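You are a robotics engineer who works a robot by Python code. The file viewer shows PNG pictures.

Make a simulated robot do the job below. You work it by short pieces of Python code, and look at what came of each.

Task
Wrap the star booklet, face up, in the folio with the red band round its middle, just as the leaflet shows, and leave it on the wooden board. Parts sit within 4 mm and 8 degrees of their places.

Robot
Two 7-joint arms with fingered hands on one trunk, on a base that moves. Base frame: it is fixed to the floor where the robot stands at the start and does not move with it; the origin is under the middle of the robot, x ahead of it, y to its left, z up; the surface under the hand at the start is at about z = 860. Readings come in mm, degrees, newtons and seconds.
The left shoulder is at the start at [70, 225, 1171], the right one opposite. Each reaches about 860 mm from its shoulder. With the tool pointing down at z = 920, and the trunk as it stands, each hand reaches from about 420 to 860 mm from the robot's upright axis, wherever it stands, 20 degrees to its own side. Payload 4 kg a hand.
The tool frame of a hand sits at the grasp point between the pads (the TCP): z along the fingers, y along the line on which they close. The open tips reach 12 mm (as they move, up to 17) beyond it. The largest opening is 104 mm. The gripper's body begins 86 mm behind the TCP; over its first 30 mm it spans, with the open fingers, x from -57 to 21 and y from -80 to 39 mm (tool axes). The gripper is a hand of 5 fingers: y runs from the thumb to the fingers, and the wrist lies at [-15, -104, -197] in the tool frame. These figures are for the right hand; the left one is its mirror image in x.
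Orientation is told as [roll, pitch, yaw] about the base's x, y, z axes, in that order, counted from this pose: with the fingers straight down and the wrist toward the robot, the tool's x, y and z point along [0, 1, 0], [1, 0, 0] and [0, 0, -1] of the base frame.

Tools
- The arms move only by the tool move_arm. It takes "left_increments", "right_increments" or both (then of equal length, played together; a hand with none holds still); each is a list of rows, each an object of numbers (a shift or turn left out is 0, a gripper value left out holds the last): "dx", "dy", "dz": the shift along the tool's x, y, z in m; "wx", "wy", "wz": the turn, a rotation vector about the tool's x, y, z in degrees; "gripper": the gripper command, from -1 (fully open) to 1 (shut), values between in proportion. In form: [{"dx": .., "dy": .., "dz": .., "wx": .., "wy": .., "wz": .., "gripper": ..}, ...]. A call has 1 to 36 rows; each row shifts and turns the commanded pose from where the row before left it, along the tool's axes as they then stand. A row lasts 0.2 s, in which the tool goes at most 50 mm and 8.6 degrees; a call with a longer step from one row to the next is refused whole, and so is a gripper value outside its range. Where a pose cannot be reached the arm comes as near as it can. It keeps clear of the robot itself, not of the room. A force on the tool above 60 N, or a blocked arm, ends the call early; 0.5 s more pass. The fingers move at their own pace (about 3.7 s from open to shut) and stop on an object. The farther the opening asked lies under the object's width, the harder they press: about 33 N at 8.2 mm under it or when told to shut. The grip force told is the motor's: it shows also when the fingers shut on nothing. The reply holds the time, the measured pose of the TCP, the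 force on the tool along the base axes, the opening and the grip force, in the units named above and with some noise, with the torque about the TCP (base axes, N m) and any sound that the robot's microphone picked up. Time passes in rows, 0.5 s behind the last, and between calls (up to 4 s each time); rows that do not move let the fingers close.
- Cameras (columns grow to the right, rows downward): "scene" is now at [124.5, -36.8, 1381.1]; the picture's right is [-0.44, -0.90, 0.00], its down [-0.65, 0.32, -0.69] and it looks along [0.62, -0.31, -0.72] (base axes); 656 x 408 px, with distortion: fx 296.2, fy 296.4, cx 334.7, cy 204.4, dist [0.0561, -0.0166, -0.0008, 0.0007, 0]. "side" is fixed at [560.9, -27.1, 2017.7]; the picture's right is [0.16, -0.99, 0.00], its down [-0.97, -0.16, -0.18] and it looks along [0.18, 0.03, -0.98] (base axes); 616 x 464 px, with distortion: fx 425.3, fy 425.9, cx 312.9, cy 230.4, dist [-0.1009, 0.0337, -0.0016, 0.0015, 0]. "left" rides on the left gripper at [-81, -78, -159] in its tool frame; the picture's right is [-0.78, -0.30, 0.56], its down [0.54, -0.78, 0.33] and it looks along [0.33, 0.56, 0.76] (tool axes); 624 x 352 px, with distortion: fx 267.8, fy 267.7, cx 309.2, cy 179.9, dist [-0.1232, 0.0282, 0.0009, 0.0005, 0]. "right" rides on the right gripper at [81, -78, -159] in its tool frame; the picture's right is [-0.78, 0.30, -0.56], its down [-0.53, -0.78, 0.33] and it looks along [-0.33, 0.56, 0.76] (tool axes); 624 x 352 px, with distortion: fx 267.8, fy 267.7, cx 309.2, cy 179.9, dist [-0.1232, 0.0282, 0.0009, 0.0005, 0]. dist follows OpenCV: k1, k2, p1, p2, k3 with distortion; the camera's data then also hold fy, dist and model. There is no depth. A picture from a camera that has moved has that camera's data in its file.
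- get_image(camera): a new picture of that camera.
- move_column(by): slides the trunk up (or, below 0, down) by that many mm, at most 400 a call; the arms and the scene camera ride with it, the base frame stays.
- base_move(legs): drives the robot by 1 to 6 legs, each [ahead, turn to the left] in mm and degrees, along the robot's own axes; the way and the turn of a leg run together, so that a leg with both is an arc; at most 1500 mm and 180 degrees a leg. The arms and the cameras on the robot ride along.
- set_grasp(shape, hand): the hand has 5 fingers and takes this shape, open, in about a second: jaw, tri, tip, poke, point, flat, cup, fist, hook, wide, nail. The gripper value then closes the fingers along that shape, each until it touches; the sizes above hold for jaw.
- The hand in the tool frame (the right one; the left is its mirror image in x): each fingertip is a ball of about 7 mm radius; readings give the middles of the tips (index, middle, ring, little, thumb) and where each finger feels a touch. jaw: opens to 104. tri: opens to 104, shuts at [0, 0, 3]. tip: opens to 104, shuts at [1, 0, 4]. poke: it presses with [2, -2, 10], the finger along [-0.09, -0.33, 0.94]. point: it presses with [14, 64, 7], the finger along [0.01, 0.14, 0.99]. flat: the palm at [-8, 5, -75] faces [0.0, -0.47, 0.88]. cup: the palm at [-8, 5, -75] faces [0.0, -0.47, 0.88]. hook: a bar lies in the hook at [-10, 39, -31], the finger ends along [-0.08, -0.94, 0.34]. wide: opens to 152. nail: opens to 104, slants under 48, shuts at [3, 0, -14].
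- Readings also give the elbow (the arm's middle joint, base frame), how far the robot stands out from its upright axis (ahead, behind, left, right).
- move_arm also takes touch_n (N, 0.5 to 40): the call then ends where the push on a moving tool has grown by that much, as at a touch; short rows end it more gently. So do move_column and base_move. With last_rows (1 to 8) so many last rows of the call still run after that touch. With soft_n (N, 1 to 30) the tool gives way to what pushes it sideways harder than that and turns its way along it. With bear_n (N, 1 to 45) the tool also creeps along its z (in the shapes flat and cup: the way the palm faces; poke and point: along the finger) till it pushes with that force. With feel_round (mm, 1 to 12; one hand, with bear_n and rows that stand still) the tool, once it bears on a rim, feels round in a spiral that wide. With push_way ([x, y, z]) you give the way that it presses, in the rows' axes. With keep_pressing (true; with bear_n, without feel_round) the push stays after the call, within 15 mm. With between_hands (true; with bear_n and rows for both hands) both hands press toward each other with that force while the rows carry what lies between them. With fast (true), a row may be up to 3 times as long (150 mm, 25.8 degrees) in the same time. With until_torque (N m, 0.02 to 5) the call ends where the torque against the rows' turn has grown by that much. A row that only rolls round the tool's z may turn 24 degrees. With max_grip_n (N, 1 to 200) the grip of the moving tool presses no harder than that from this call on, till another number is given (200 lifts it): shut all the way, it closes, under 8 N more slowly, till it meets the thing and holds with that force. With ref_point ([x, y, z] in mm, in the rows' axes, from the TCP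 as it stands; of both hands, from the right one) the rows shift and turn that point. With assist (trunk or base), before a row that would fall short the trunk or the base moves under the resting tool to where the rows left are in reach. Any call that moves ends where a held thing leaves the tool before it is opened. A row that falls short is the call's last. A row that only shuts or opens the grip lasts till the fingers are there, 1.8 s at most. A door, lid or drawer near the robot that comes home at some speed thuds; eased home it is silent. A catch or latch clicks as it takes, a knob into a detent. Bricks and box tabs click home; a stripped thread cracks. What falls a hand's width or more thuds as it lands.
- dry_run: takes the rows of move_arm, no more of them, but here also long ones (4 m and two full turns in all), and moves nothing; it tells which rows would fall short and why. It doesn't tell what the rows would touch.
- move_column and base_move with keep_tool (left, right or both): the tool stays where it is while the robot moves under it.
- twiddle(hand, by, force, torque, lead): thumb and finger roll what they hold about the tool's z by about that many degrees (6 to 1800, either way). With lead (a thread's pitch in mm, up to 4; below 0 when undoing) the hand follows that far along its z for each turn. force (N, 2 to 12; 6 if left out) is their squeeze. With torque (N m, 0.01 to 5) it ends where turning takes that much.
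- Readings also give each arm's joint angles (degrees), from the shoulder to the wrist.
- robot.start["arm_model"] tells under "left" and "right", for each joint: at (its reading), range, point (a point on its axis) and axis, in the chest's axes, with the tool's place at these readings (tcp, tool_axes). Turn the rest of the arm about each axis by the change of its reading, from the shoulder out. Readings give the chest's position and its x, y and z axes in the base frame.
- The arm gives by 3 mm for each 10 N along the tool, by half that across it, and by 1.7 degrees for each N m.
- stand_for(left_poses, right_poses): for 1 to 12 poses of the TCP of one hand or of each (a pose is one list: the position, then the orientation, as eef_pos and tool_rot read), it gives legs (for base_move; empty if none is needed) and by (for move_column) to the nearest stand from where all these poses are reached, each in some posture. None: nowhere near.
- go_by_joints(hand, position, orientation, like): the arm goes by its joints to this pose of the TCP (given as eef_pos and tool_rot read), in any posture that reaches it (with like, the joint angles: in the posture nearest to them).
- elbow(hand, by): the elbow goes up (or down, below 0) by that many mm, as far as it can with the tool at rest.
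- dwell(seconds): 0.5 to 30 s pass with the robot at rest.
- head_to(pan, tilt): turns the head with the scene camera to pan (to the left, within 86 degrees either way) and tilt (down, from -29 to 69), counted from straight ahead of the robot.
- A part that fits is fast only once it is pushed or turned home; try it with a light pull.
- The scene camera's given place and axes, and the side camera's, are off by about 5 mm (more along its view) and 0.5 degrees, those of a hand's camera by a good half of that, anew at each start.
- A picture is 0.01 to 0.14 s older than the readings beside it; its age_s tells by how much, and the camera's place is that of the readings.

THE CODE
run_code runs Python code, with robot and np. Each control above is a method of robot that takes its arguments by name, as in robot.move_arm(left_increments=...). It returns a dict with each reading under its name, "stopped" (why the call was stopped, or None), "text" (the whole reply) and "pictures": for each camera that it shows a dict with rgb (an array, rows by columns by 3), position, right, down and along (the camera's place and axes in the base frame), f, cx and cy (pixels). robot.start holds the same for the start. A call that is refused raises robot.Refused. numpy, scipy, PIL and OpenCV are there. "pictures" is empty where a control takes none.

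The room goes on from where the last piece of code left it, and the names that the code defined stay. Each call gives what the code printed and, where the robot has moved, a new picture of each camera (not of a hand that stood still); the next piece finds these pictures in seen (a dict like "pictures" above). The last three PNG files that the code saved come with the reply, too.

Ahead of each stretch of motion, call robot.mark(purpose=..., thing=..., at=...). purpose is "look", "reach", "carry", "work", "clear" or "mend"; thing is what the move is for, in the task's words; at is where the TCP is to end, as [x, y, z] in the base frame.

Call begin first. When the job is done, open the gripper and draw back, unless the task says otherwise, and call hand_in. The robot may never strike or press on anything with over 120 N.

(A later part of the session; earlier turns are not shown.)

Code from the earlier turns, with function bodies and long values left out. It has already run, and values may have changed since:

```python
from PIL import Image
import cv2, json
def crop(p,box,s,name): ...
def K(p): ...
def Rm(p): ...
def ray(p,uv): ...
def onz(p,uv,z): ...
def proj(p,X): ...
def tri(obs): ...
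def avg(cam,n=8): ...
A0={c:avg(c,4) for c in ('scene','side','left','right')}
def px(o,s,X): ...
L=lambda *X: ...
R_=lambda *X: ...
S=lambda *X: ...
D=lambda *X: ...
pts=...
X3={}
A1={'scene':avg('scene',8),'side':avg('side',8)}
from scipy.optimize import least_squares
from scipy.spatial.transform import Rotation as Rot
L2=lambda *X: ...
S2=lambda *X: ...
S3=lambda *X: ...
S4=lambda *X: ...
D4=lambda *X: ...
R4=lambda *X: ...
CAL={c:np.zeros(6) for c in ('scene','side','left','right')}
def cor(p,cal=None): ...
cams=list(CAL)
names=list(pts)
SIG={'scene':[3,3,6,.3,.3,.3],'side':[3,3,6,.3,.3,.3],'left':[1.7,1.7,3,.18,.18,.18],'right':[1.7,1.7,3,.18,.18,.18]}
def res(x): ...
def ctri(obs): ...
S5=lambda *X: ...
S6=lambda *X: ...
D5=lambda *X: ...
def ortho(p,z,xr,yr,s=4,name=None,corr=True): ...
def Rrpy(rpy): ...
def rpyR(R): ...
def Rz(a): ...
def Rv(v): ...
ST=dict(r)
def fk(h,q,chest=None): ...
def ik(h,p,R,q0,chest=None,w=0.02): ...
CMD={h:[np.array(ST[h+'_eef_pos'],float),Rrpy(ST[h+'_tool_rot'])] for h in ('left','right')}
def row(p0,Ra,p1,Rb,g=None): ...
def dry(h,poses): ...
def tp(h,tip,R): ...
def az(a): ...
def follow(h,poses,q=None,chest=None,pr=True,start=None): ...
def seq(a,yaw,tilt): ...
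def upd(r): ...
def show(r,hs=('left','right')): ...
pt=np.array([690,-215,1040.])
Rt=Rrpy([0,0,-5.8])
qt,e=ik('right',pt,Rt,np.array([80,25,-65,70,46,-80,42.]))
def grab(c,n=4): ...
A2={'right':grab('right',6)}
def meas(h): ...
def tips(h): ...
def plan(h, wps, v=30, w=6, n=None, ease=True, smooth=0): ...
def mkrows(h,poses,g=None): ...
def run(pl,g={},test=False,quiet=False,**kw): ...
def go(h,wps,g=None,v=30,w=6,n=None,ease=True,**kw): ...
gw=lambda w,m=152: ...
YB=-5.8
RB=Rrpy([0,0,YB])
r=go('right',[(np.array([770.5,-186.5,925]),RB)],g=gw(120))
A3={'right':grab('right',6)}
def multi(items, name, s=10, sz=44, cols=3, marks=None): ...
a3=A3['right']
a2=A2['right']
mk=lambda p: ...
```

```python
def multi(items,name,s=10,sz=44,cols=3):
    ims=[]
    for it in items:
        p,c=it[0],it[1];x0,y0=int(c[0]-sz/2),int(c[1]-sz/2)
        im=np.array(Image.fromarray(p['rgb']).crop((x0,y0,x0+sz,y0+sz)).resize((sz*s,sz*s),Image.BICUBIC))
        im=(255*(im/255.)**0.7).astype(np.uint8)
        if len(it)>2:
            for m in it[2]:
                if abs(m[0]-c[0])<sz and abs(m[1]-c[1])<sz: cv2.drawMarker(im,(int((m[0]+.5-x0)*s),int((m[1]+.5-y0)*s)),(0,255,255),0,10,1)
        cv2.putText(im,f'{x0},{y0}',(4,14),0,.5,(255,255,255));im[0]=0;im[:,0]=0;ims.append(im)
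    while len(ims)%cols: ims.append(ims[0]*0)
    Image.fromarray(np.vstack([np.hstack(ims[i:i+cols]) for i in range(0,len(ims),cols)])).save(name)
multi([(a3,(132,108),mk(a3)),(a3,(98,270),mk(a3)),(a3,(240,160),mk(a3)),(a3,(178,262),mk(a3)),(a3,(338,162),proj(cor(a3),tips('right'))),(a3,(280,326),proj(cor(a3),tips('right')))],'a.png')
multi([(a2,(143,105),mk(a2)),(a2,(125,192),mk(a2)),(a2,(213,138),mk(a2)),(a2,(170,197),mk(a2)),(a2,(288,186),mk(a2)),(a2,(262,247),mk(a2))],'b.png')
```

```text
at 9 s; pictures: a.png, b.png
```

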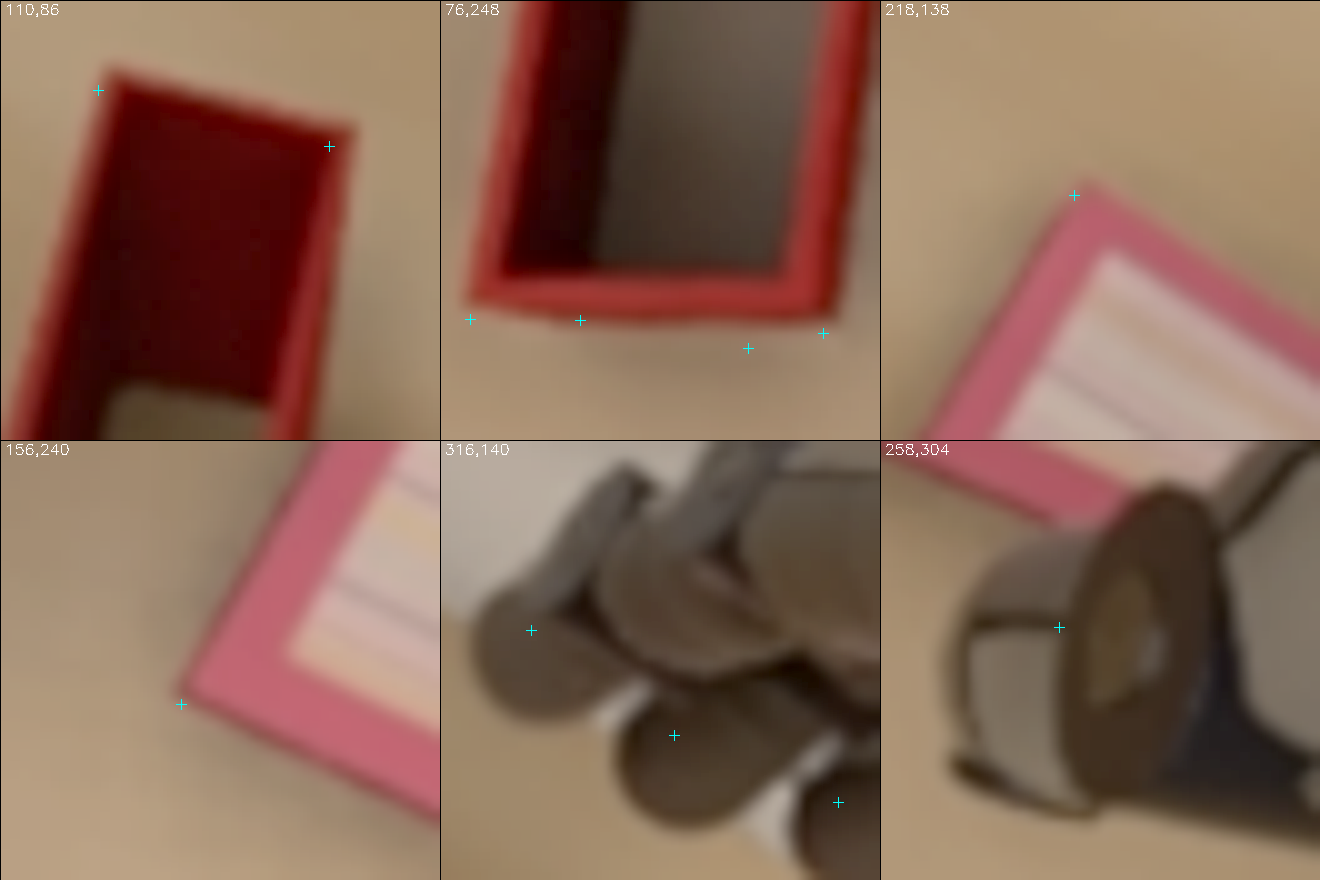

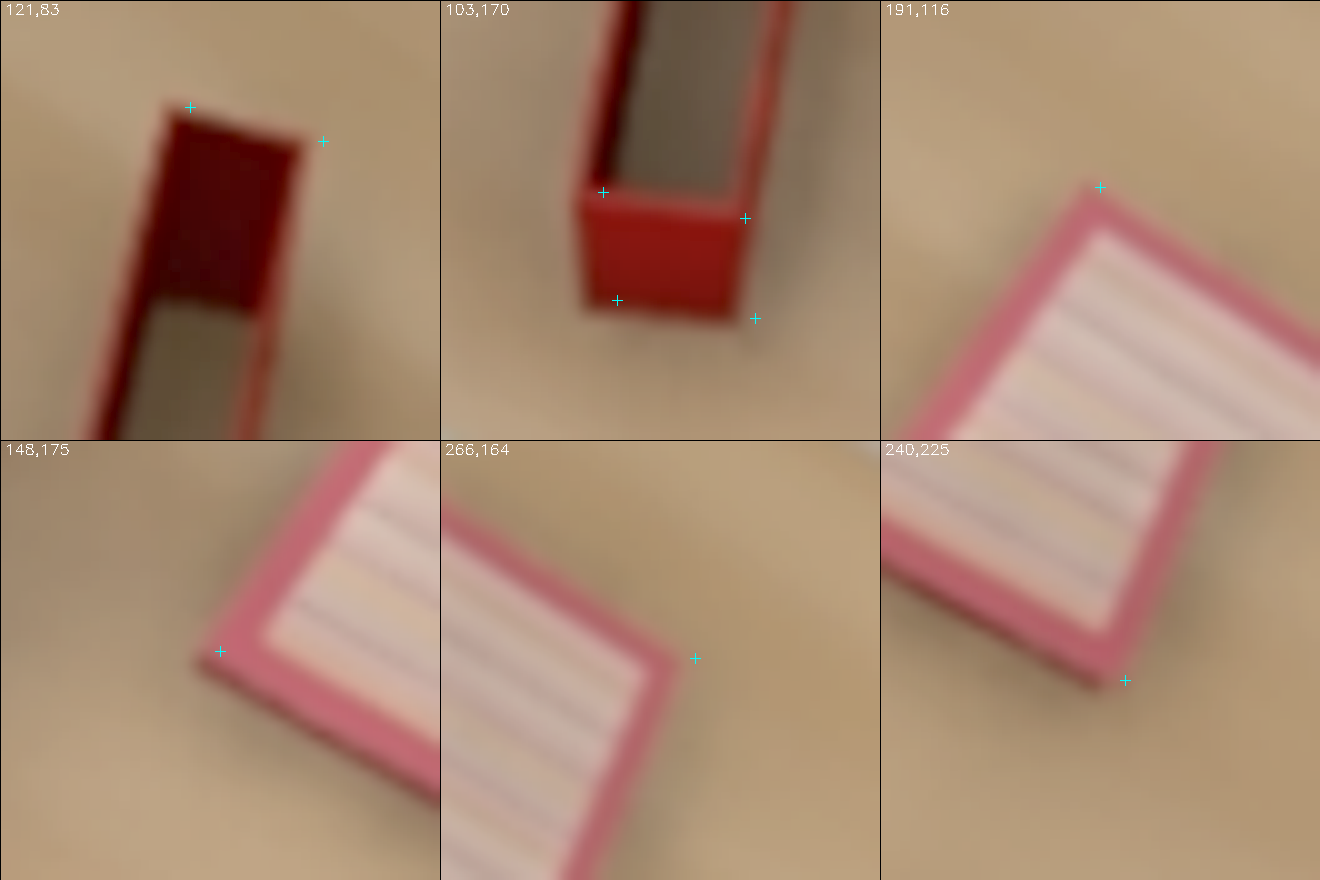

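```python
for c in('left','right'):
    A0[c]['tcp']=np.array(robot.start[c+'_eef_pos']);A0[c]['R']=Rrpy(robot.start[c+'_tool_rot']);A0[c]['tips']=np.array(robot.start[c+'_fingertips'])
wt=lambda p:p['tcp']+p['tips']@p['R'].T
l0,r0=A0['left'],A0['right']
multi([(l0,(288,170),proj(cor(l0),wt(l0))),(l0,(340,312),proj(cor(l0),wt(l0))),(r0,(335,175),proj(cor(r0),wt(r0))),(r0,(282,315),proj(cor(r0),wt(r0)))],'a.png',s=10,sz=50,cols=2)
sc=grab('scene',4)
multi([(A1['scene'],(530,135),proj(cor(A1['scene']),wt(r0))),(A1['scene'],(555,175),proj(cor(A1['scene']),wt(r0))),(A1['scene'],(280,130),proj(cor(A1['scene']),wt(l0))),(sc,(415,148),proj(cor(sc),wt(a3)))],'b.png',s=10,sz=56,cols=2)
```

```text
at 9 s; pictures: a.png, b.png
```

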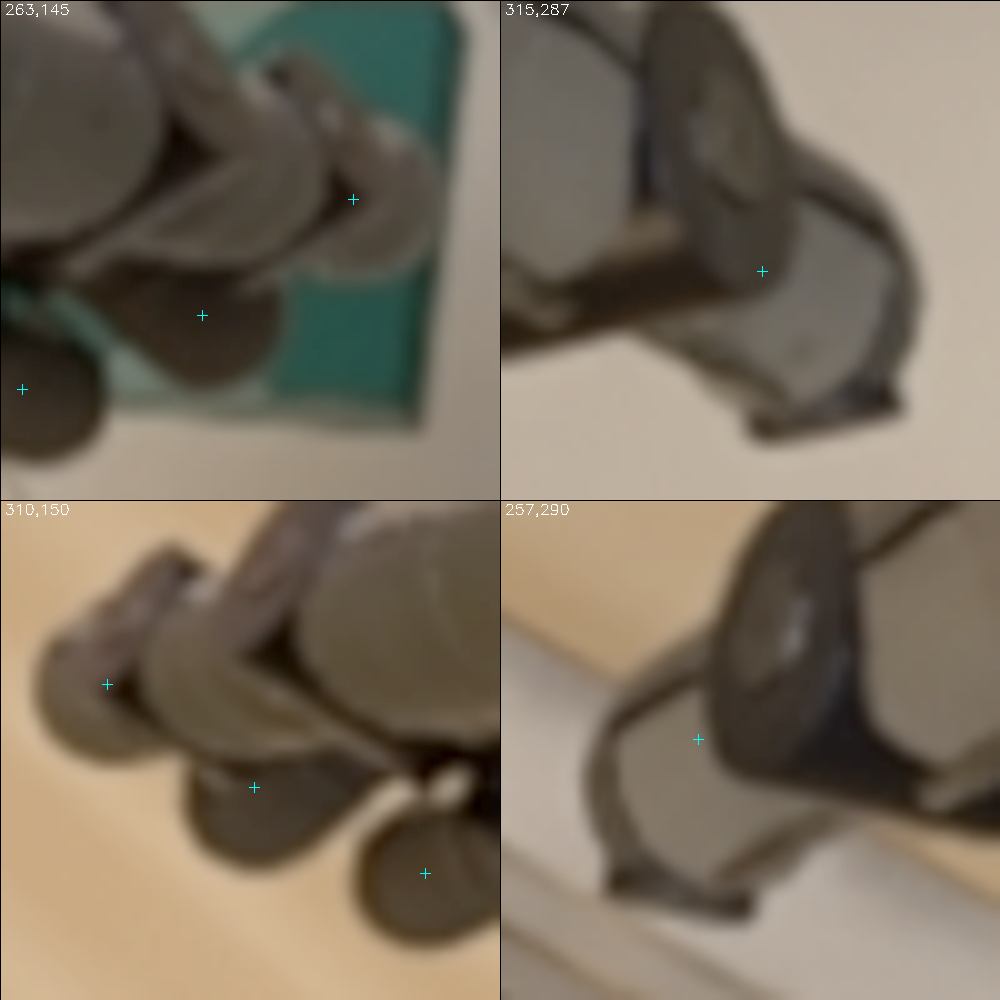

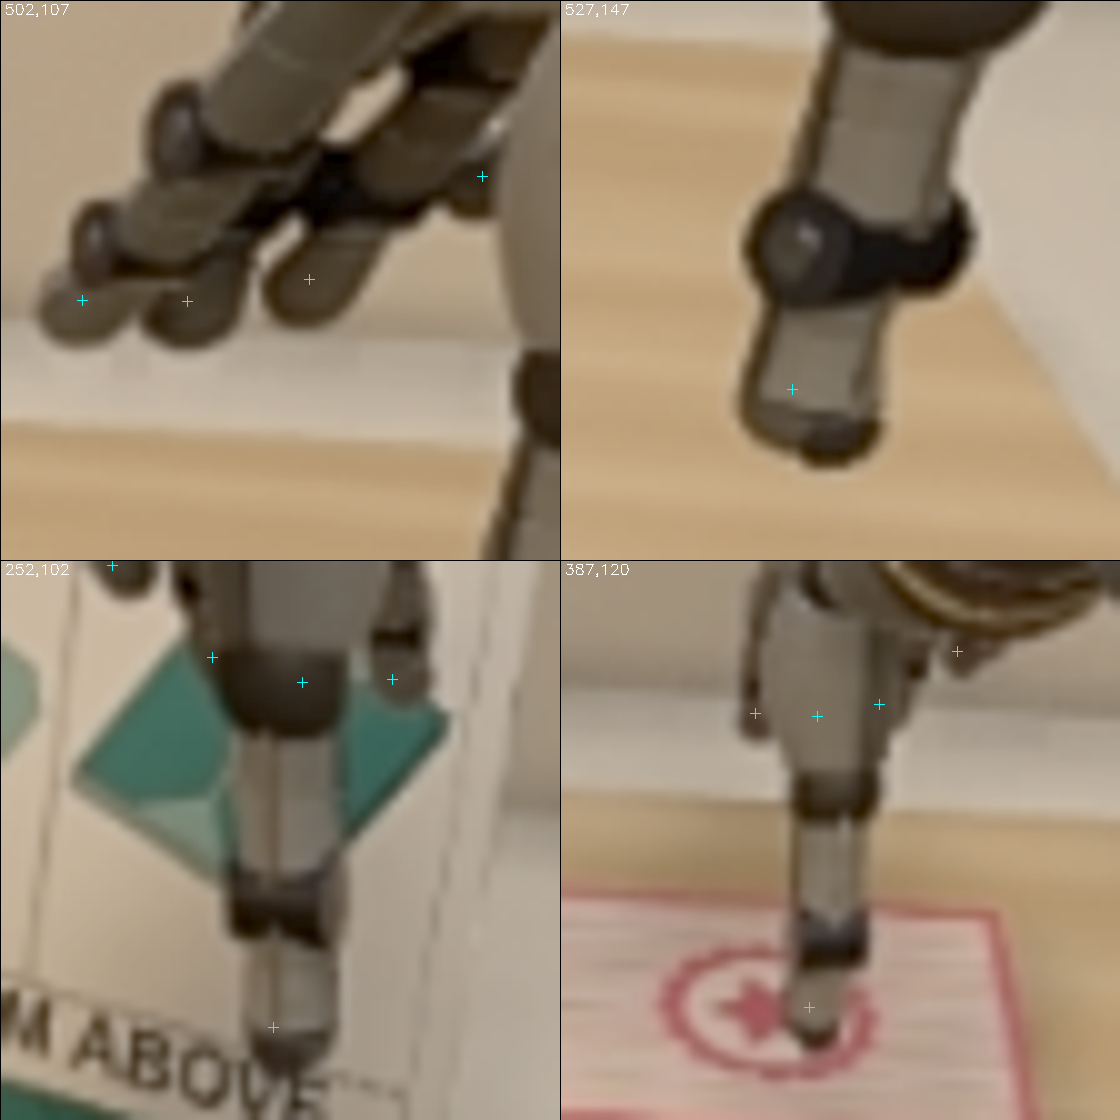

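```python
MNT={}
for c in('left','right'):
    p=A0[c];MNT[c]=(p['R'].T@(p['position']-p['tcp']),Rm(p)@p['R']);print(MNT[c][0])
def tcp_of(p):
    t,M=MNT[p['cam']];R=Rm(p).T@M;u,s_,vt=np.linalg.svd(R);R=u@vt;return p['position']-R@t,R
a3b=grab('right',6)
print(tcp_of(a3)[0],rpyR(tcp_of(a3)[1]),tcp_of(a3b)[0],rpyR(tcp_of(a3b)[1]),tcp_of(a2)[0],rpyR(tcp_of(a2)[1]))
print(robot.get_image(camera='right').keys())
def M(p,o,X,s=10,sz=44): return (p,px(o,s,(X[0]%(s*sz),X[1]%(s*sz))))
add={'band top FL':[M(a3,(110,86),(107,64)),M(a2,(121,83),(166,100))],
'band top FR':[M(a3,(110,86),(360,126)),M(a2,(121,83),(310,138))],
'band top NL':[M(a3,(76,248),(465,304)),M(a2,(103,170),(574,200))],
'band top NR':[M(a3,(76,248),(838,319)),M(a2,(103,170),(748,217))],
'band bot NL':[M(a2,(103,170),(583,314))],'band bot NR':[M(a2,(103,170),(736,324))],
'bk FL':[M(a3,(218,138),(1085,178)),M(a2,(191,116),(1091,181))],
'bk NL':[M(a3,(156,240),(178,690)),M(a2,(148,175),(193,655))],
'bk FR':[M(a2,(266,164),(685,658))],'bk NR':[M(a2,(240,225),(1112,683))]}
for k,v in add.items(): pts[k]=pts.get(k,[])+v
# fingertips: (picture, pixel, world point)
known=[(*M(l0,(263,145),(363,202),10,50),wt(l0)[0]),(*M(l0,(263,145),(208,315),10,50),wt(l0)[1]),(*M(l0,(263,145),(38,395),10,50),wt(l0)[2]),
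(*M(r0,(310,150),(110,690),10,50),wt(r0)[0]),(*M(r0,(310,150),(257,800),10,50),wt(r0)[1]),(*M(r0,(310,150),(425,880),10,50),wt(r0)[2]),
(*M(A1['scene'],(502,107),(79,308),10,56),wt(r0)[0]),(*M(A1['scene'],(502,107),(186,310),10,56),wt(r0)[1]),(*M(A1['scene'],(502,107),(305,287),10,56),wt(r0)[2]),
(*M(A1['scene'],(252,102),(401,680),10,56),wt(l0)[0])]
hp=[l0,r0,a2,a3]
def addd(p,cal,dd): 
    return cor(p,{p['cam']:cal[p['cam']]+dd})
def res(x):
    cal={c:x[6*i:6*i+6] for i,c in enumerate(cams)}
    r=[cal[c]/SIG[c] for c in cams]; cache={}
    for i,p in enumerate(hp):
        dd=x[24+6*i:30+6*i];r.append(dd/[.8,.8,.8,.12,.12,.12]);cache[id(p)]=addd(p,cal,dd)
    for p,uv,X in known: r.append((proj(cor(p,cal),X)[0]-uv)/0.5)
    o=24+6*len(hp)
    for j,k in enumerate(names):
        for p,uv in pts[k]:
            if id(p) not in cache: cache[id(p)]=cor(p,cal)
            r.append((proj(cache[id(p)],x[o+3*j:o+3+3*j])[0]-uv)/0.35)
    return np.concatenate(r)
x0=np.concatenate([CAL[c] for c in cams]+[np.zeros(24)]+[X3[k] for k in names])
s=least_squares(res,x0,loss='soft_l1',max_nfev=25)
for i,c in enumerate(cams): CAL[c]=s.x[6*i:6*i+6];print(c,CAL[c])
print(s.x[24:48].reshape(4,6))
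for j,k in enumerate(names): X3[k]=s.x[48+3*j:51+3*j];print(k,X3[k])
```

```text
[ -83.36  -78.32 -159.86]
[  82.1  -78.1 -157.2]
[ 772.13 -187.84  925.8 ] [-0.13  0.2  -5.79] [ 772.13 -187.84  925.8 ] [-0.13  0.2  -5.79] [ 689.24 -213.87 1041.21] [-0.17  0.09 -5.78]
dict_keys(['stopped', 'text', 'taken', 'pictures'])
scene [-0.12  1.56 -2.19  0.06 -0.53 -0.39]
side [ 2.2   0.32 -6.88  0.04 -0.29  0.11]
left [-0.06  3.12  2.52  0.16 -0.05  0.01]
right [ 0.58 -1.35 -3.32  0.09 -0.01  0.06]
[[-0.15  0.35  0.17  0.06 -0.03 -0.01]
 [ 0.45 -0.02 -0.45  0.03 -0.08  0.05]
 [ 0.54 -0.42  0.86 -0.    0.15  0.06]
 [-0.42  0.64 -0.43 -0.03 -0.   -0.08]]
bk FL [ 828.94 -127.69  878.05]
bk FR [ 816.2  -260.68  878.58]
bk NR [ 711.94 -249.29  879.22]
bk NL [ 724.97 -116.89  878.82]
fo FL [624.55  13.01 871.16]
fo FR [ 609.55 -126.    872.28]
fo NR [ 502.11 -114.91  871.4 ]
fo NL [515.28  24.33 871.46]
band top FL [807.62 -33.72 911.46]
band top FR [813.81 -47.83 910.  ]
band top NR [703.59 -87.34 912.01]
band top NL [698.66 -72.76 912.66]
band bot NL [698.7  -73.13 872.71]
band bot NR [704.15 -86.88 872.74]
board FL [901.8    7.48 870.18]
farflap tipL [685.05 -22.79 872.2 ]
farflap tipR [ 676.76 -102.73  873.51]
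farflap shL [665.62   8.74 871.52]
farflap shR [ 650.96 -129.89  872.64]
rflap F [ 594.15 -175.32  871.84]
rflap N [ 506.99 -167.54  870.41]
lflap F [618.82  64.84 872.07]
lflap N [531.02  73.81 870.45]
nflap tipR [441.04 -77.83 867.62]
nflap shR [ 462.19 -111.37  868.71]
nflap tipL [448.5    1.54 870.68]
nflap shL [474.29  28.06 872.55]
board NL [506.06  48.07 868.77]
rail1 top FL [ 610.4  -447.52  884.22]
rail1 top NL [ 531.36 -439.41  883.92]
rail1 top NR [ 530.64 -447.15  884.1 ]
rail1 bot NL [ 531.07 -439.16  871.61]
rail1 bot FL [ 609.74 -446.59  873.28]
rail2 top FL [ 605.86 -490.91  884.71]
rail2 top NL [ 527.37 -482.98  883.85]
rail2 top NR [ 526.85 -491.09  883.76]
board NR [ 444.86 -567.31  866.88]
at 9 s; pictures: none, as the robot has not moved
```

```python
def sync(h): CMD[h]=list(meas(h))
sync('right')
r=go('right',[(np.array([770.2,-187,888]),RB)],g=gw(116),quiet=True)
print(ST['right_eef_pos'],tips('right'))
r=go('right',[(np.array([770.2,-187,872]),RB)],n=10,ease=False,touch_n=3)
print(tips('right'))
```

```text
right cmd [ 770.2 -187.   888. ] [ 0.   0.  -5.8]
[768.6, -186.2, 888.1] [[ 830.45 -185.74  887.83]
 [ 829.93 -203.07  886.64]
 [ 830.82 -219.26  891.26]
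 [ 826.01 -235.27  911.57]
 [ 713.08 -180.66  887.9 ]]
stopped: stopped in row 10 (right hand): the force on the tool changed by as much as was asked; the commanded pose now lies on the row's line, as far along as the tool got t 12.6
right_eef_pos: [768.3, -185.6, 876.1]
right_tool_rot: [0.4, -0.4, -5.7]
right_ft_force: [0.6, -0.7, 0.8]
right_ft_torque: [0.0, -0.05, -0.02]
right_grip_width: 116.6
right_grip_force: 0.0
right_fingertips: [[6.2, 64.8, -1.6], [-10.7, 65.3, 0.2], [-26.7, 65.2, -3.3], [-43.0, 62.0, -23.7], [-0.2, -65.4, -2.3]]
right_touch: [-, [-9.8, 67.8, 7.6], -, -, -]
right_joint angles: [70.4, 17.8, -63.7, 48.1, 41.8, -60.1, 36.8]
right joints allow a turn about the tool's z of: [40.0, -40.0]
chest position: [1.4, -1.2, 1170.7]
stopped in row 10 (right hand): the force on the tool changed by as much as was asked; the commanded pose now lies on the row's line, as far along as the tool got
right cmd [ 768.3 -185.6  876.1] [ 0.4 -0.4 -5.7]
[[ 833.38 -185.88  878.2 ]
 [ 832.21 -202.73  876.28]
 [ 830.5  -218.66  879.67]
 [ 825.54 -234.69  899.93]
 [ 703.19 -179.32  877.94]]
at 13 s; pictures: scene, right, side
```

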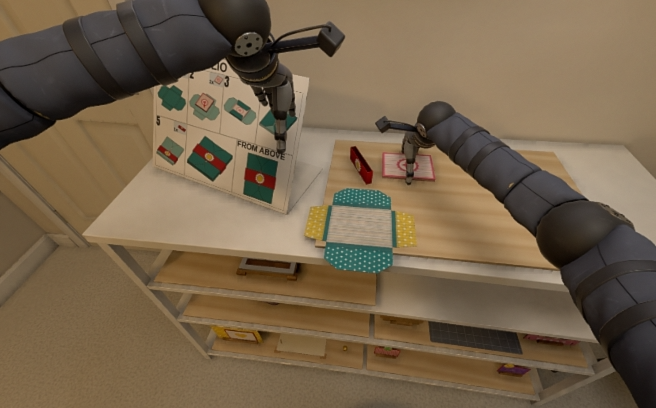

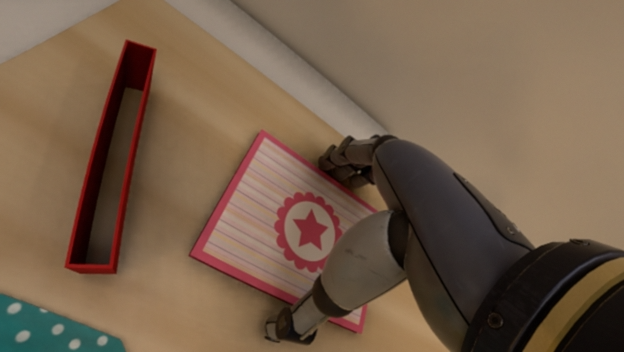

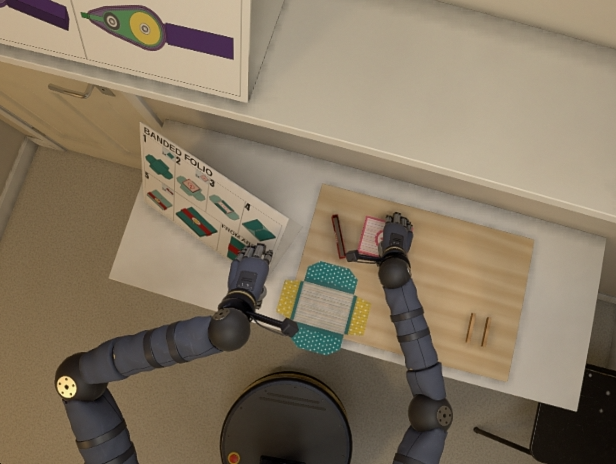

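```python
from scipy.ndimage import map_coordinates, gaussian_filter1d
def lin(p):
    if 'lin' not in p: p['lin']=p['rgb'].astype(float)
    return p['lin']
def edgefit(pics,model,x0,rng=(4,2,1.5),N=20,thr=4,name=None,box=None,sc=4,prior=None,feat=None):
    # model(x) -> list of (A,B) segments, or a function of (x, picture index)
    x=np.array(x0,float);qs=[cor(p) for p in pics];ts=np.linspace(.08,.92,N)
    def P3(x,i): return np.array([[a+(b-a)*t for t in ts] for a,b in model(x,i)])
    for R_n in rng:
        obs=[]
        for i,(p,q) in enumerate(zip(pics,qs)):
            X=P3(x,i);uv=proj(q,X.reshape(-1,3)).reshape(len(X),N,2)
            tg=np.gradient(uv,axis=1);tg/=np.linalg.norm(tg,axis=2,keepdims=True)+1e-9;nn=np.stack([-tg[...,1],tg[...,0]],-1).reshape(-1,2);uv=uv.reshape(-1,2)
            ds=np.arange(-R_n-1,R_n+1.01,.125);S_=uv[:,None]+nn[:,None]*ds[None,:,None]
            im=lin(p) if feat is None else feat(lin(p))[...,None]
            v=np.stack([map_coordinates(im[...,c],[S_[...,1],S_[...,0]],order=3,mode='nearest') for c in range(im.shape[2])],-1)
            g=np.linalg.norm(gaussian_filter1d(v,3,axis=1,order=1,mode='nearest'),axis=2)*8
            g[:,:8]=0;g[:,-8:]=0;j=g.argmax(1)
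            ok=(g.max(1)>thr)&(j>8)&(j<len(ds)-9)&(uv[:,0]>2)&(uv[:,1]>2)&(uv[:,0]<im.shape[1]-3)&(uv[:,1]<im.shape[0]-3)
            obs.append((uv+nn*ds[j][:,None],nn,ok))
        def f(x):
            r=[(((proj(q,P3(x,i).reshape(-1,3))-o)*nn).sum(1))[ok] for i,(q,(o,nn,ok)) in enumerate(zip(qs,obs))]
            if prior is not None:r.append(0.3*(x-np.array(x0))/prior)
            return np.concatenate(r)
        s=least_squares(f,x,loss='cauchy',f_scale=.3,diff_step=None);x=s.x
    if name:
        ims=[]
        for i,(p,q) in enumerate(zip(pics,qs)):
            uv=proj(q,P3(x,i).reshape(-1,3));H,W=p['rgb'].shape[:2]
            b=(max(0,int(uv[:,0].min())-12),max(0,int(uv[:,1].min())-12),min(W,int(uv[:,0].max())+12),min(H,int(uv[:,1].max())+12))
            k=min(800/(b[3]-b[1]),(1500/len(pics))/(b[2]-b[0]));im=np.array(Image.fromarray(p['rgb']).crop(b).resize((int(round((b[2]-b[0])*k)),int(round((b[3]-b[1])*k))),Image.BICUBIC))
            im=(255*(im/255.)**0.75).astype(np.uint8)
            for m in uv:
                if 0<m[0]<W and 0<m[1]<H:cv2.circle(im,(int((m[0]+.5-b[0])*k),int((m[1]+.5-b[1])*k)),1,(0,255,255),-1)
            ims.append(np.pad(im,((0,801-im.shape[0]),(0,0),(0,0))))
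        Image.fromarray(np.hstack(ims)).save(name)
    return x,round(float(np.median(abs(s.fun))),2),len(s.fun)
def rect(c,yaw,a,b):
    R=Rz(yaw);P_=[np.array(c,float)+R@[i*a/2,j*b/2,0] for i,j in((1,1),(1,-1),(-1,-1),(-1,1))]
    return [(P_[i],P_[(i+1)%4]) for i in range(4)]
a4=grab('right',6);print(tcp_of(a4)[0],rpyR(tcp_of(a4)[1]))
for p in (a2,a3,a4):
    print('booklet',edgefit([p],lambda x,i:rect([x[0],x[1],877.5],x[2],x[3],x[4]),[770.5,-188.6,-5.8,104,133],name='a.png'))
for p in (a2,a3,a4):
    print('band',edgefit([p],lambda x,i:rect([x[0],x[1],910.5],x[2],x[3],x[4]),[756,-60.4,19.7,117,15.6],name='b.png',rng=(2.5,1.5,1)))
crop(a4,(55,200,135,285),10,'c.png')
```

```text
[ 768.14 -187.7   877.77] [ 0.26 -0.39 -5.74]
booklet (array([ 767.16, -187.58,   -5.6 ,   99.46,  124.85]), 0.01, 80)
booklet (array([ 769.28, -189.03,   -5.87,   99.4 ,  133.5 ]), 0.1, 58)
booklet (array([ 770.47, -188.05,   -5.7 ,  104.73,  130.23]), 0.1, 60)
band (array([754.59, -59.97,  19.76, 115.24,  15.92]), 0.1, 74)
band (array([756.55, -60.65,  19.55, 117.  ,  15.95]), 0.12, 76)
band (array([755.16, -61.15,  19.63, 115.76,  15.88]), 0.11, 77)
at 13 s; pictures: a.png, b.png, c.png
```

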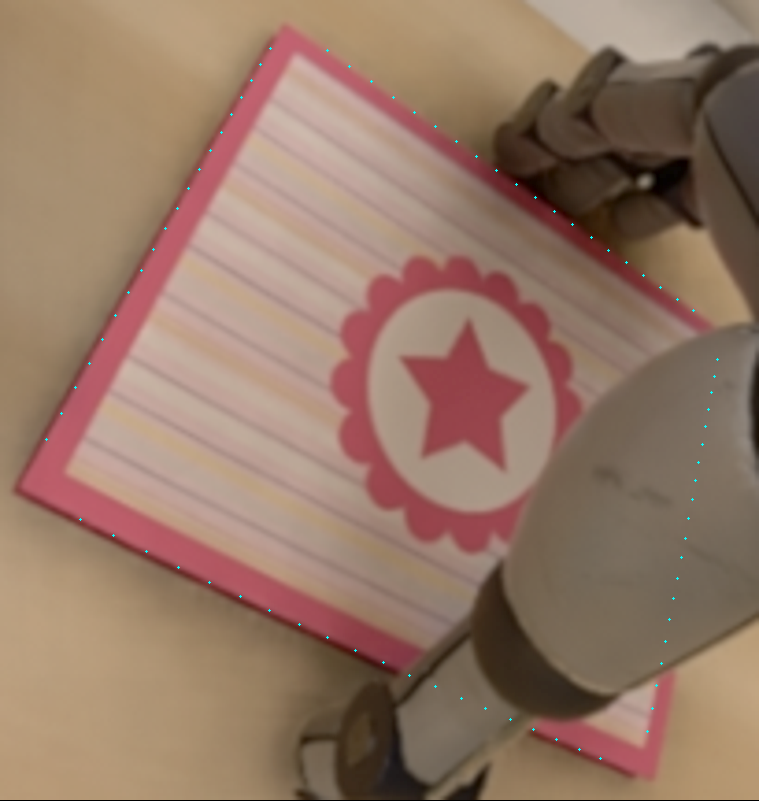

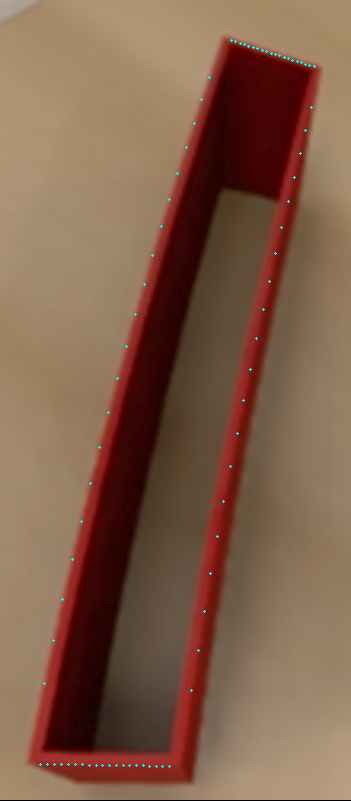

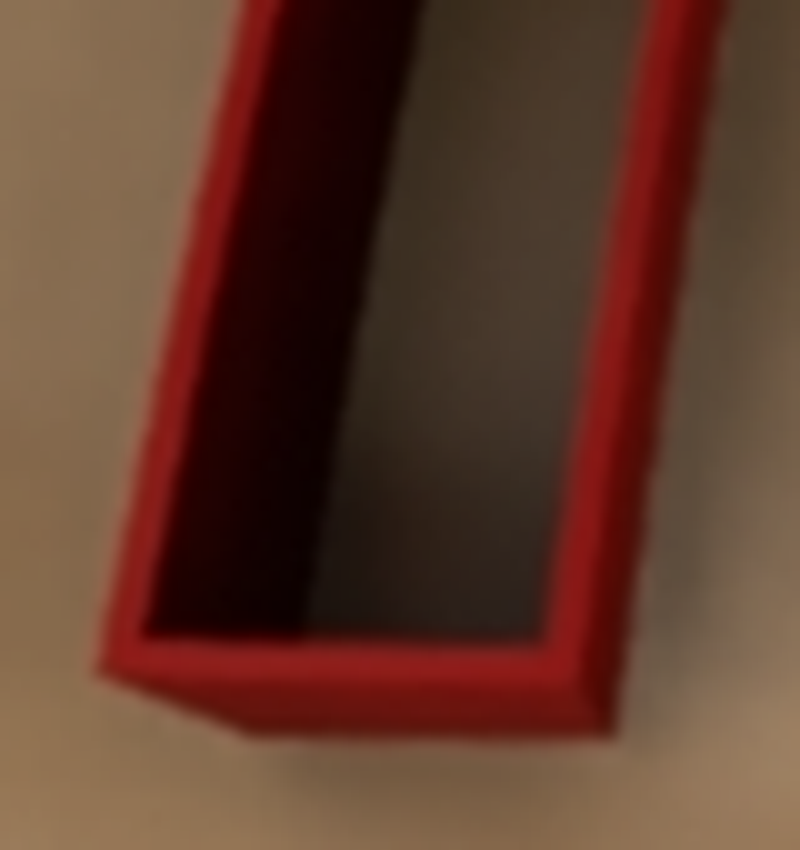

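```python
q4=cor(a4)
P_=[onz(q4,px((55,200),10,X),911.5) for X in [(140,636),(546,645),(95,672),(582,680)]]
print(np.linalg.norm(P_[0]-P_[1]),np.linalg.norm(P_[2]-P_[3]))
CMD['right']=[np.array([768.3,-186.2,876.1]),RB]
p1=np.array([770.2,-186,876.6])
r=run({'right':[(p1,RB)]*4},{'right':gw(85)},max_grip_n=14)
print(tips('right'))
```

```text
13.362249802591668 15.938226936134209
stopped: None t 13.8
right_eef_pos: [771.5, -184.8, 880.6]
right_tool_rot: [0.4, -0.8, -5.7]
right_ft_force: [1.7, 0.3, 4.5]
right_mean force: [0.4, 0.04, 4.43]
right_ft_torque: [-0.04, -0.06, 0.01]
right_grip_width: 101.5
right_grip_force: 14.3
right_fingertips: [[6.3, 55.2, 3.5], [-10.4, 56.3, 4.7], [-28.2, 54.8, 0.1], [-41.5, 49.9, -15.6], [-0.1, -58.6, 2.4]]
right_touch: [[6.5, 50.9, 4.6], [-11.8, 50.6, 5.0], [-28.6, 51.5, 5.6], -, [-0.1, -52.8, 4.1]]
right_joint angles: [70.8, 17.5, -63.6, 47.5, 41.9, -59.9, 36.5]
right joints allow a turn about the tool's z of: [40.0, -40.0]
chest position: [0.1, 0.5, 1170.6]
right cmd [ 770.2 -186.   876.6] [ 0.   0.  -5.8]
[[ 827.1  -183.99  877.92]
 [ 826.55 -200.71  876.61]
 [ 823.23 -218.3   881.07]
 [ 816.8  -231.14  896.61]
 [ 713.22 -179.07  877.38]]
at 14 s; pictures: scene, right, side
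```

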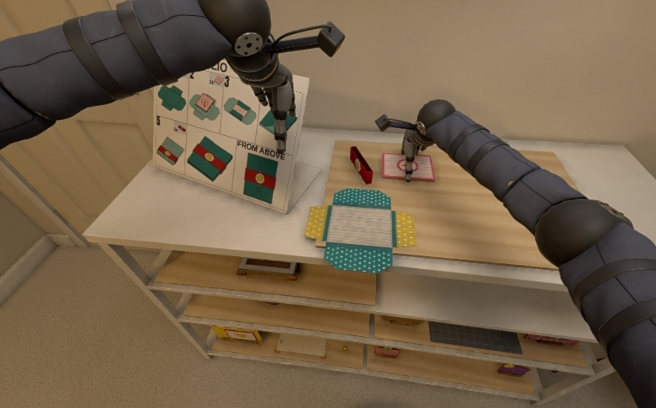

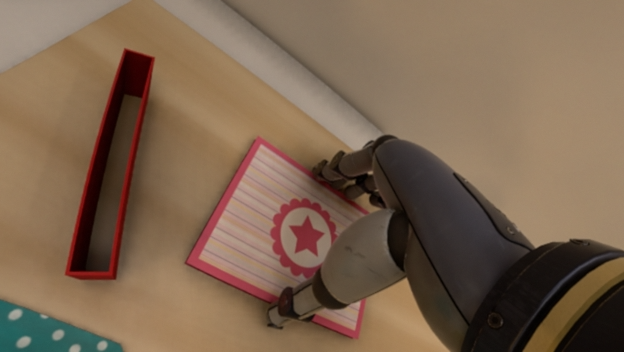

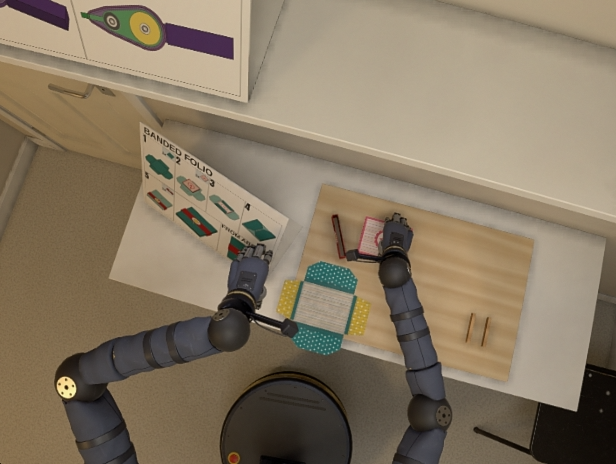

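```python
from scipy.interpolate import PchipInterpolator
def spline(h,wps,n,ease=True):
    ps=[tuple(CMD[h])]+[(np.array(a,float),b) for a,b in wps]
    Ra=ps[0][1];V=np.array([np.concatenate([a,np.degrees(Rot.from_matrix(Ra.T@b).as_rotvec())*5]) for a,b in ps])
    s_=np.concatenate([[0],np.cumsum(np.linalg.norm(np.diff(V,axis=0),axis=1))])
    t=np.linspace(0,1,n+1)[1:]
    if ease:t=0.35*t+0.65*(3*t**2-2*t**3)
    W=PchipInterpolator(s_,V)(t*s_[-1])
    return [(w[:3],Ra@Rv(w[3:]/5)) for w in W]
a5=grab('right',4)
robot.mark(purpose="carry",thing="star booklet",at=[563,-48,882])
pr=spline('right',[([768,-186,896],RB),([735,-184,906],RB),([625,-150,906],RB),([563,-48.5,897],RB)],16)
pl=spline('left',[([430,175,965],Rrpy([0,-20,-55]))],16)
if run({'right':pr,'left':pl},test=True):
    r=run({'right':pr,'left':pl})
```

```text
every row is in reach
stopped: stopped in row 4 (right hand): the held thing left the tool; the commanded pose is now the measured one t 14.9
left_eef_pos: [578.6, 108.3, 1073.1]
left_tool_rot: [-1.3, -3.1, -7.9]
left_ft_force: [-0.4, 0.2, -0.2]
left_ft_torque: [-0.04, 0.01, 0.0]
left_grip_width: 103.4
left_grip_force: 0.1
left_fingertips: [[-6.6, 57.9, 3.2], [11.1, 58.4, 4.3], [28.2, 60.2, 0.2], [43.2, 56.7, -20.1], [0.4, -59.2, 1.8]]
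left_joint angles: [97.7, 39.2, -83.0, 106.2, 65.0, -78.5, 61.2]
right_eef_pos: [749.5, -184.7, 904.0]
right_tool_rot: [0.3, -0.5, -5.9]
right_ft_force: [0.5, -0.1, -0.4]
right_ft_torque: [-0.01, 0.0, -0.03]
right_grip_width: 90.4
right_grip_force: 9.3
right_fingertips: [[5.3, 48.8, 4.5], [-11.2, 51.1, 3.4], [-27.4, 51.5, 1.1], [-41.6, 50.5, -14.7], [0.7, -47.2, 4.5]]
right_joint angles: [70.4, 22.1, -62.9, 58.6, 41.2, -66.3, 40.3]
left joints allow a turn about the tool's z of: [150.0, -150.0]
right joints allow a turn about the tool's z of: [60.0, -60.0]
chest position: [0.0, 0.5, 1170.5]
stopped in row 4 (right hand): the held thing left the tool; the commanded pose is now the measured one
right cmd [ 749.5 -184.7  904. ] [ 0.3 -0.5 -5.9]
left cmd [ 578.6  108.3 1073.1] [-1.3 -3.1 -7.9]
at 15 s; pictures: scene, right, left, side
```

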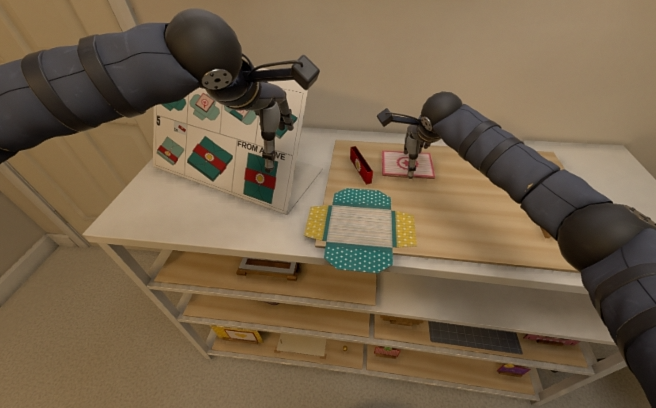

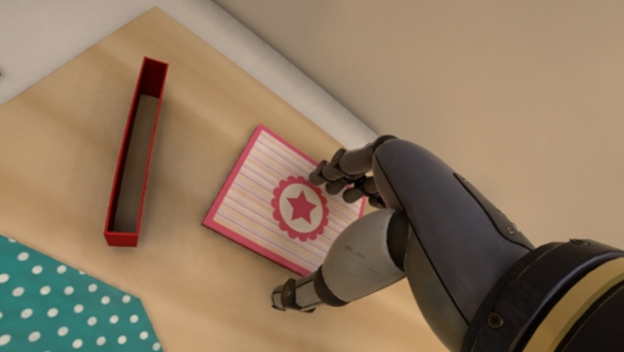

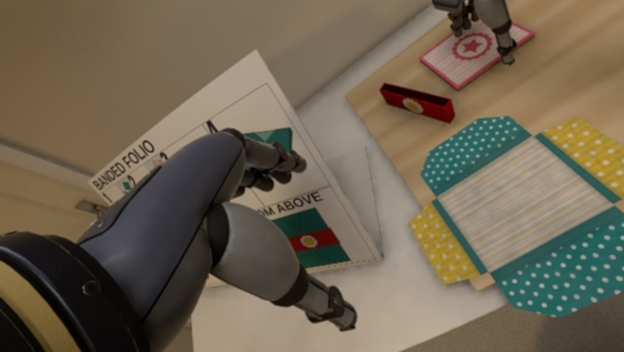

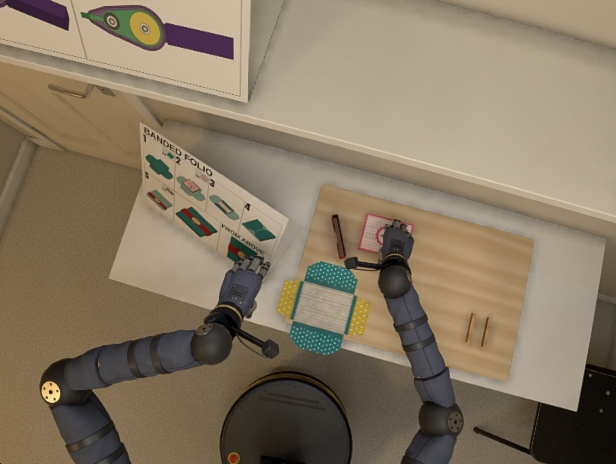

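```python
pink=lambda im:100*np.clip((im[...,0]-im[...,1])/(im[...,0]+im[...,1]+1),0.1,0.35)*4
a6=grab('right',6)
for p in (a2,a4,a5,a6):
    print('outer',edgefit([p],lambda x,i:rect([x[0],x[1],878],x[2],104,133),[770.5,-188.6,-5.8],name='a.png',feat=pink,rng=(2,1.5,1)),
     'inner',edgefit([p],lambda x,i:rect([x[0],x[1],878],x[2],x[3],x[4]),[770.5,-188.6,-5.8,95,124],name='b.png',rng=(3,2,1.5)))
crop(a5,(240,140,400,345),5,'c.png')
```

```text
outer (array([ 769.48, -188.54,   -5.44]), 0.09, 43) inner (array([ 769.42, -187.73,   -5.6 ,   94.31,  124.63]), 0.01, 80)
outer (array([ 770.26, -188.35,   -5.61]), 0.11, 37) inner (array([ 769.94, -190.09,   -5.65,   94.23,  124.99]), 0.04, 55)
outer (array([ 769.39, -188.25,   -5.45]), 0.14, 28) inner (array([ 769.25, -187.6 ,   -5.67,   94.01,  124.62]), 0.01, 60)
outer (array([ 770.97, -187.17,   -4.97]), 0.09, 28) inner (array([ 772.9 , -189.35,   -4.86,   94.85,  125.58]), 0.04, 44)
at 15 s; pictures: a.png, b.png, c.png
```

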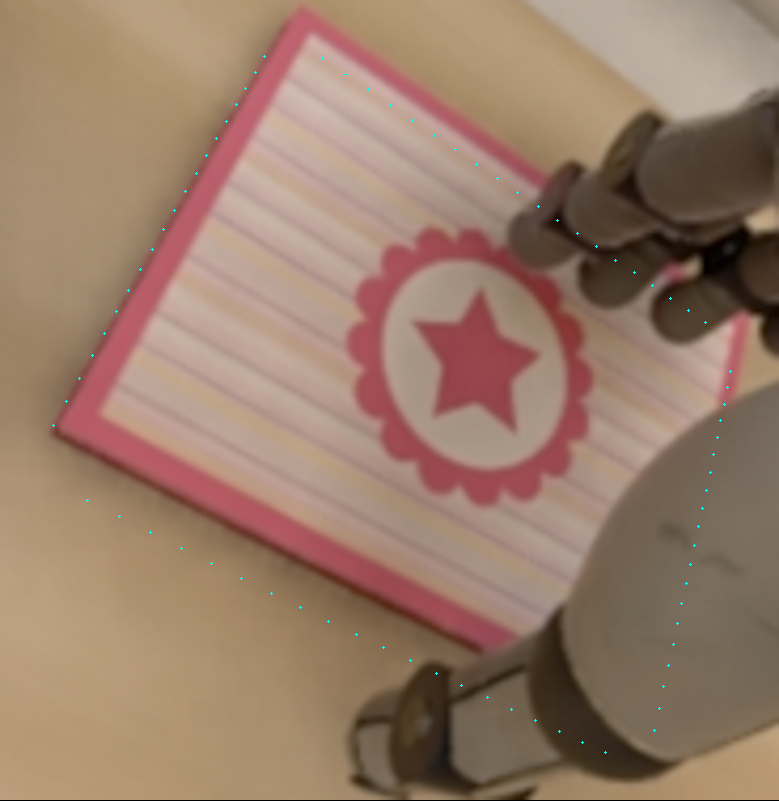

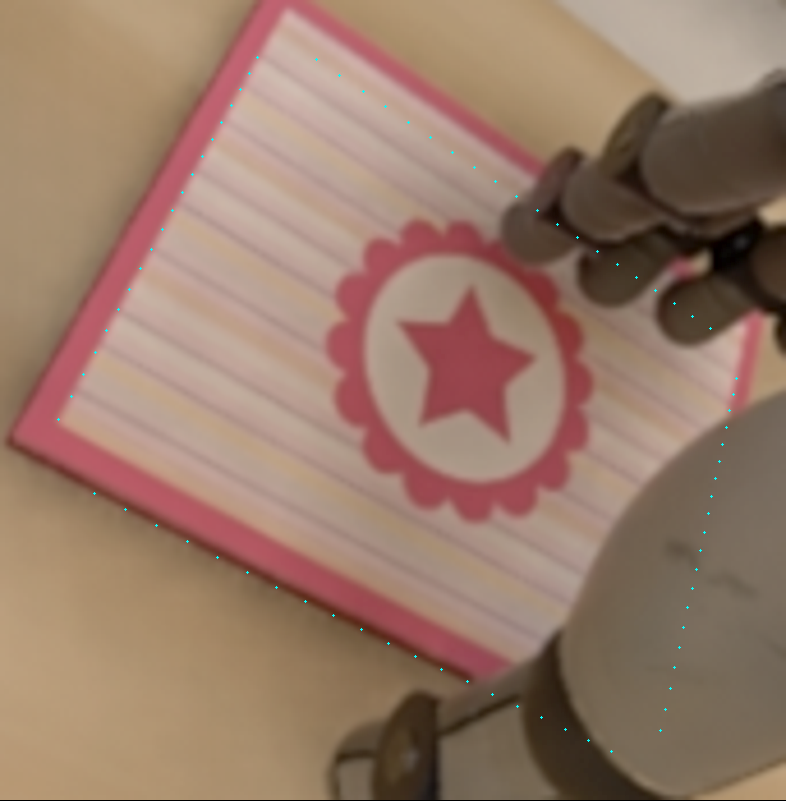

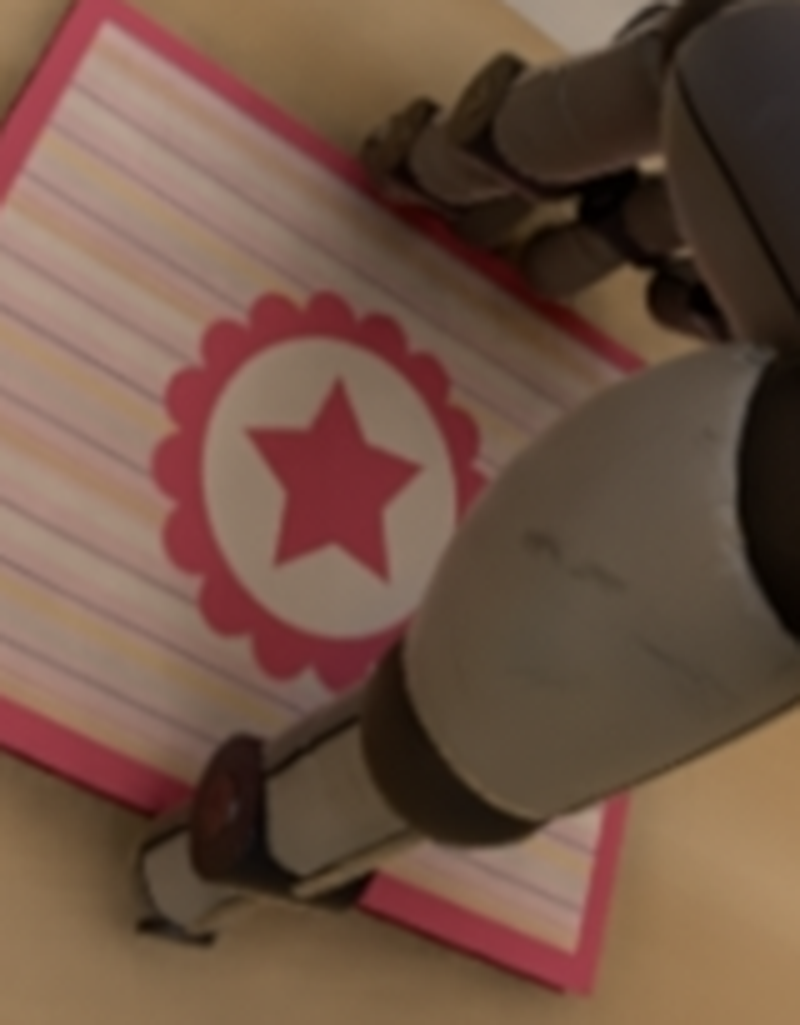

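```python
def fitbk(p,x0,z=878,name='b.png'):
    return edgefit([p],lambda x,i:rect([x[0],x[1],z],x[2],94.3,124.7),x0,name=name,rng=(3,2,1.5),N=30)
b6=fitbk(a6,[777.5,-189,-5]);print(b6)
bx,by,byaw=b6[0]
RG=Rrpy([-5,0,byaw])
robot.mark(purpose="mend",thing="star booklet",at=[float(bx),float(by+3),878])
pg=np.array([bx+0.8,by+3,890])
r=go('right',[(pg+[0,0,6],RG),(pg,RG)],g=gw(114),n=6,quiet=True)
print(ST['right_eef_pos'],ST['right_grip_width'],tips('right'))
a7=grab('right',3);print(fitbk(a7,b6[0]),tcp_of(a7)[0])
```

```text
(array([ 779.56, -189.52,   -5.01]), 0.13, 87)
right cmd [ 780.36 -186.52  890.  ] [-5.    0.   -5.01]
[780.8, -186.9, 890.4] 114.0 [[ 844.66 -184.92  889.98]
 [ 844.21 -203.08  890.23]
 [ 843.55 -220.15  896.01]
 [ 836.49 -230.88  914.55]
 [ 715.52 -181.57  891.41]]
(array([ 779.38, -188.81,   -5.09]), 0.12, 88) [ 779.88 -187.03  890.69]
at 17 s; pictures: scene, right, side, b.png
```

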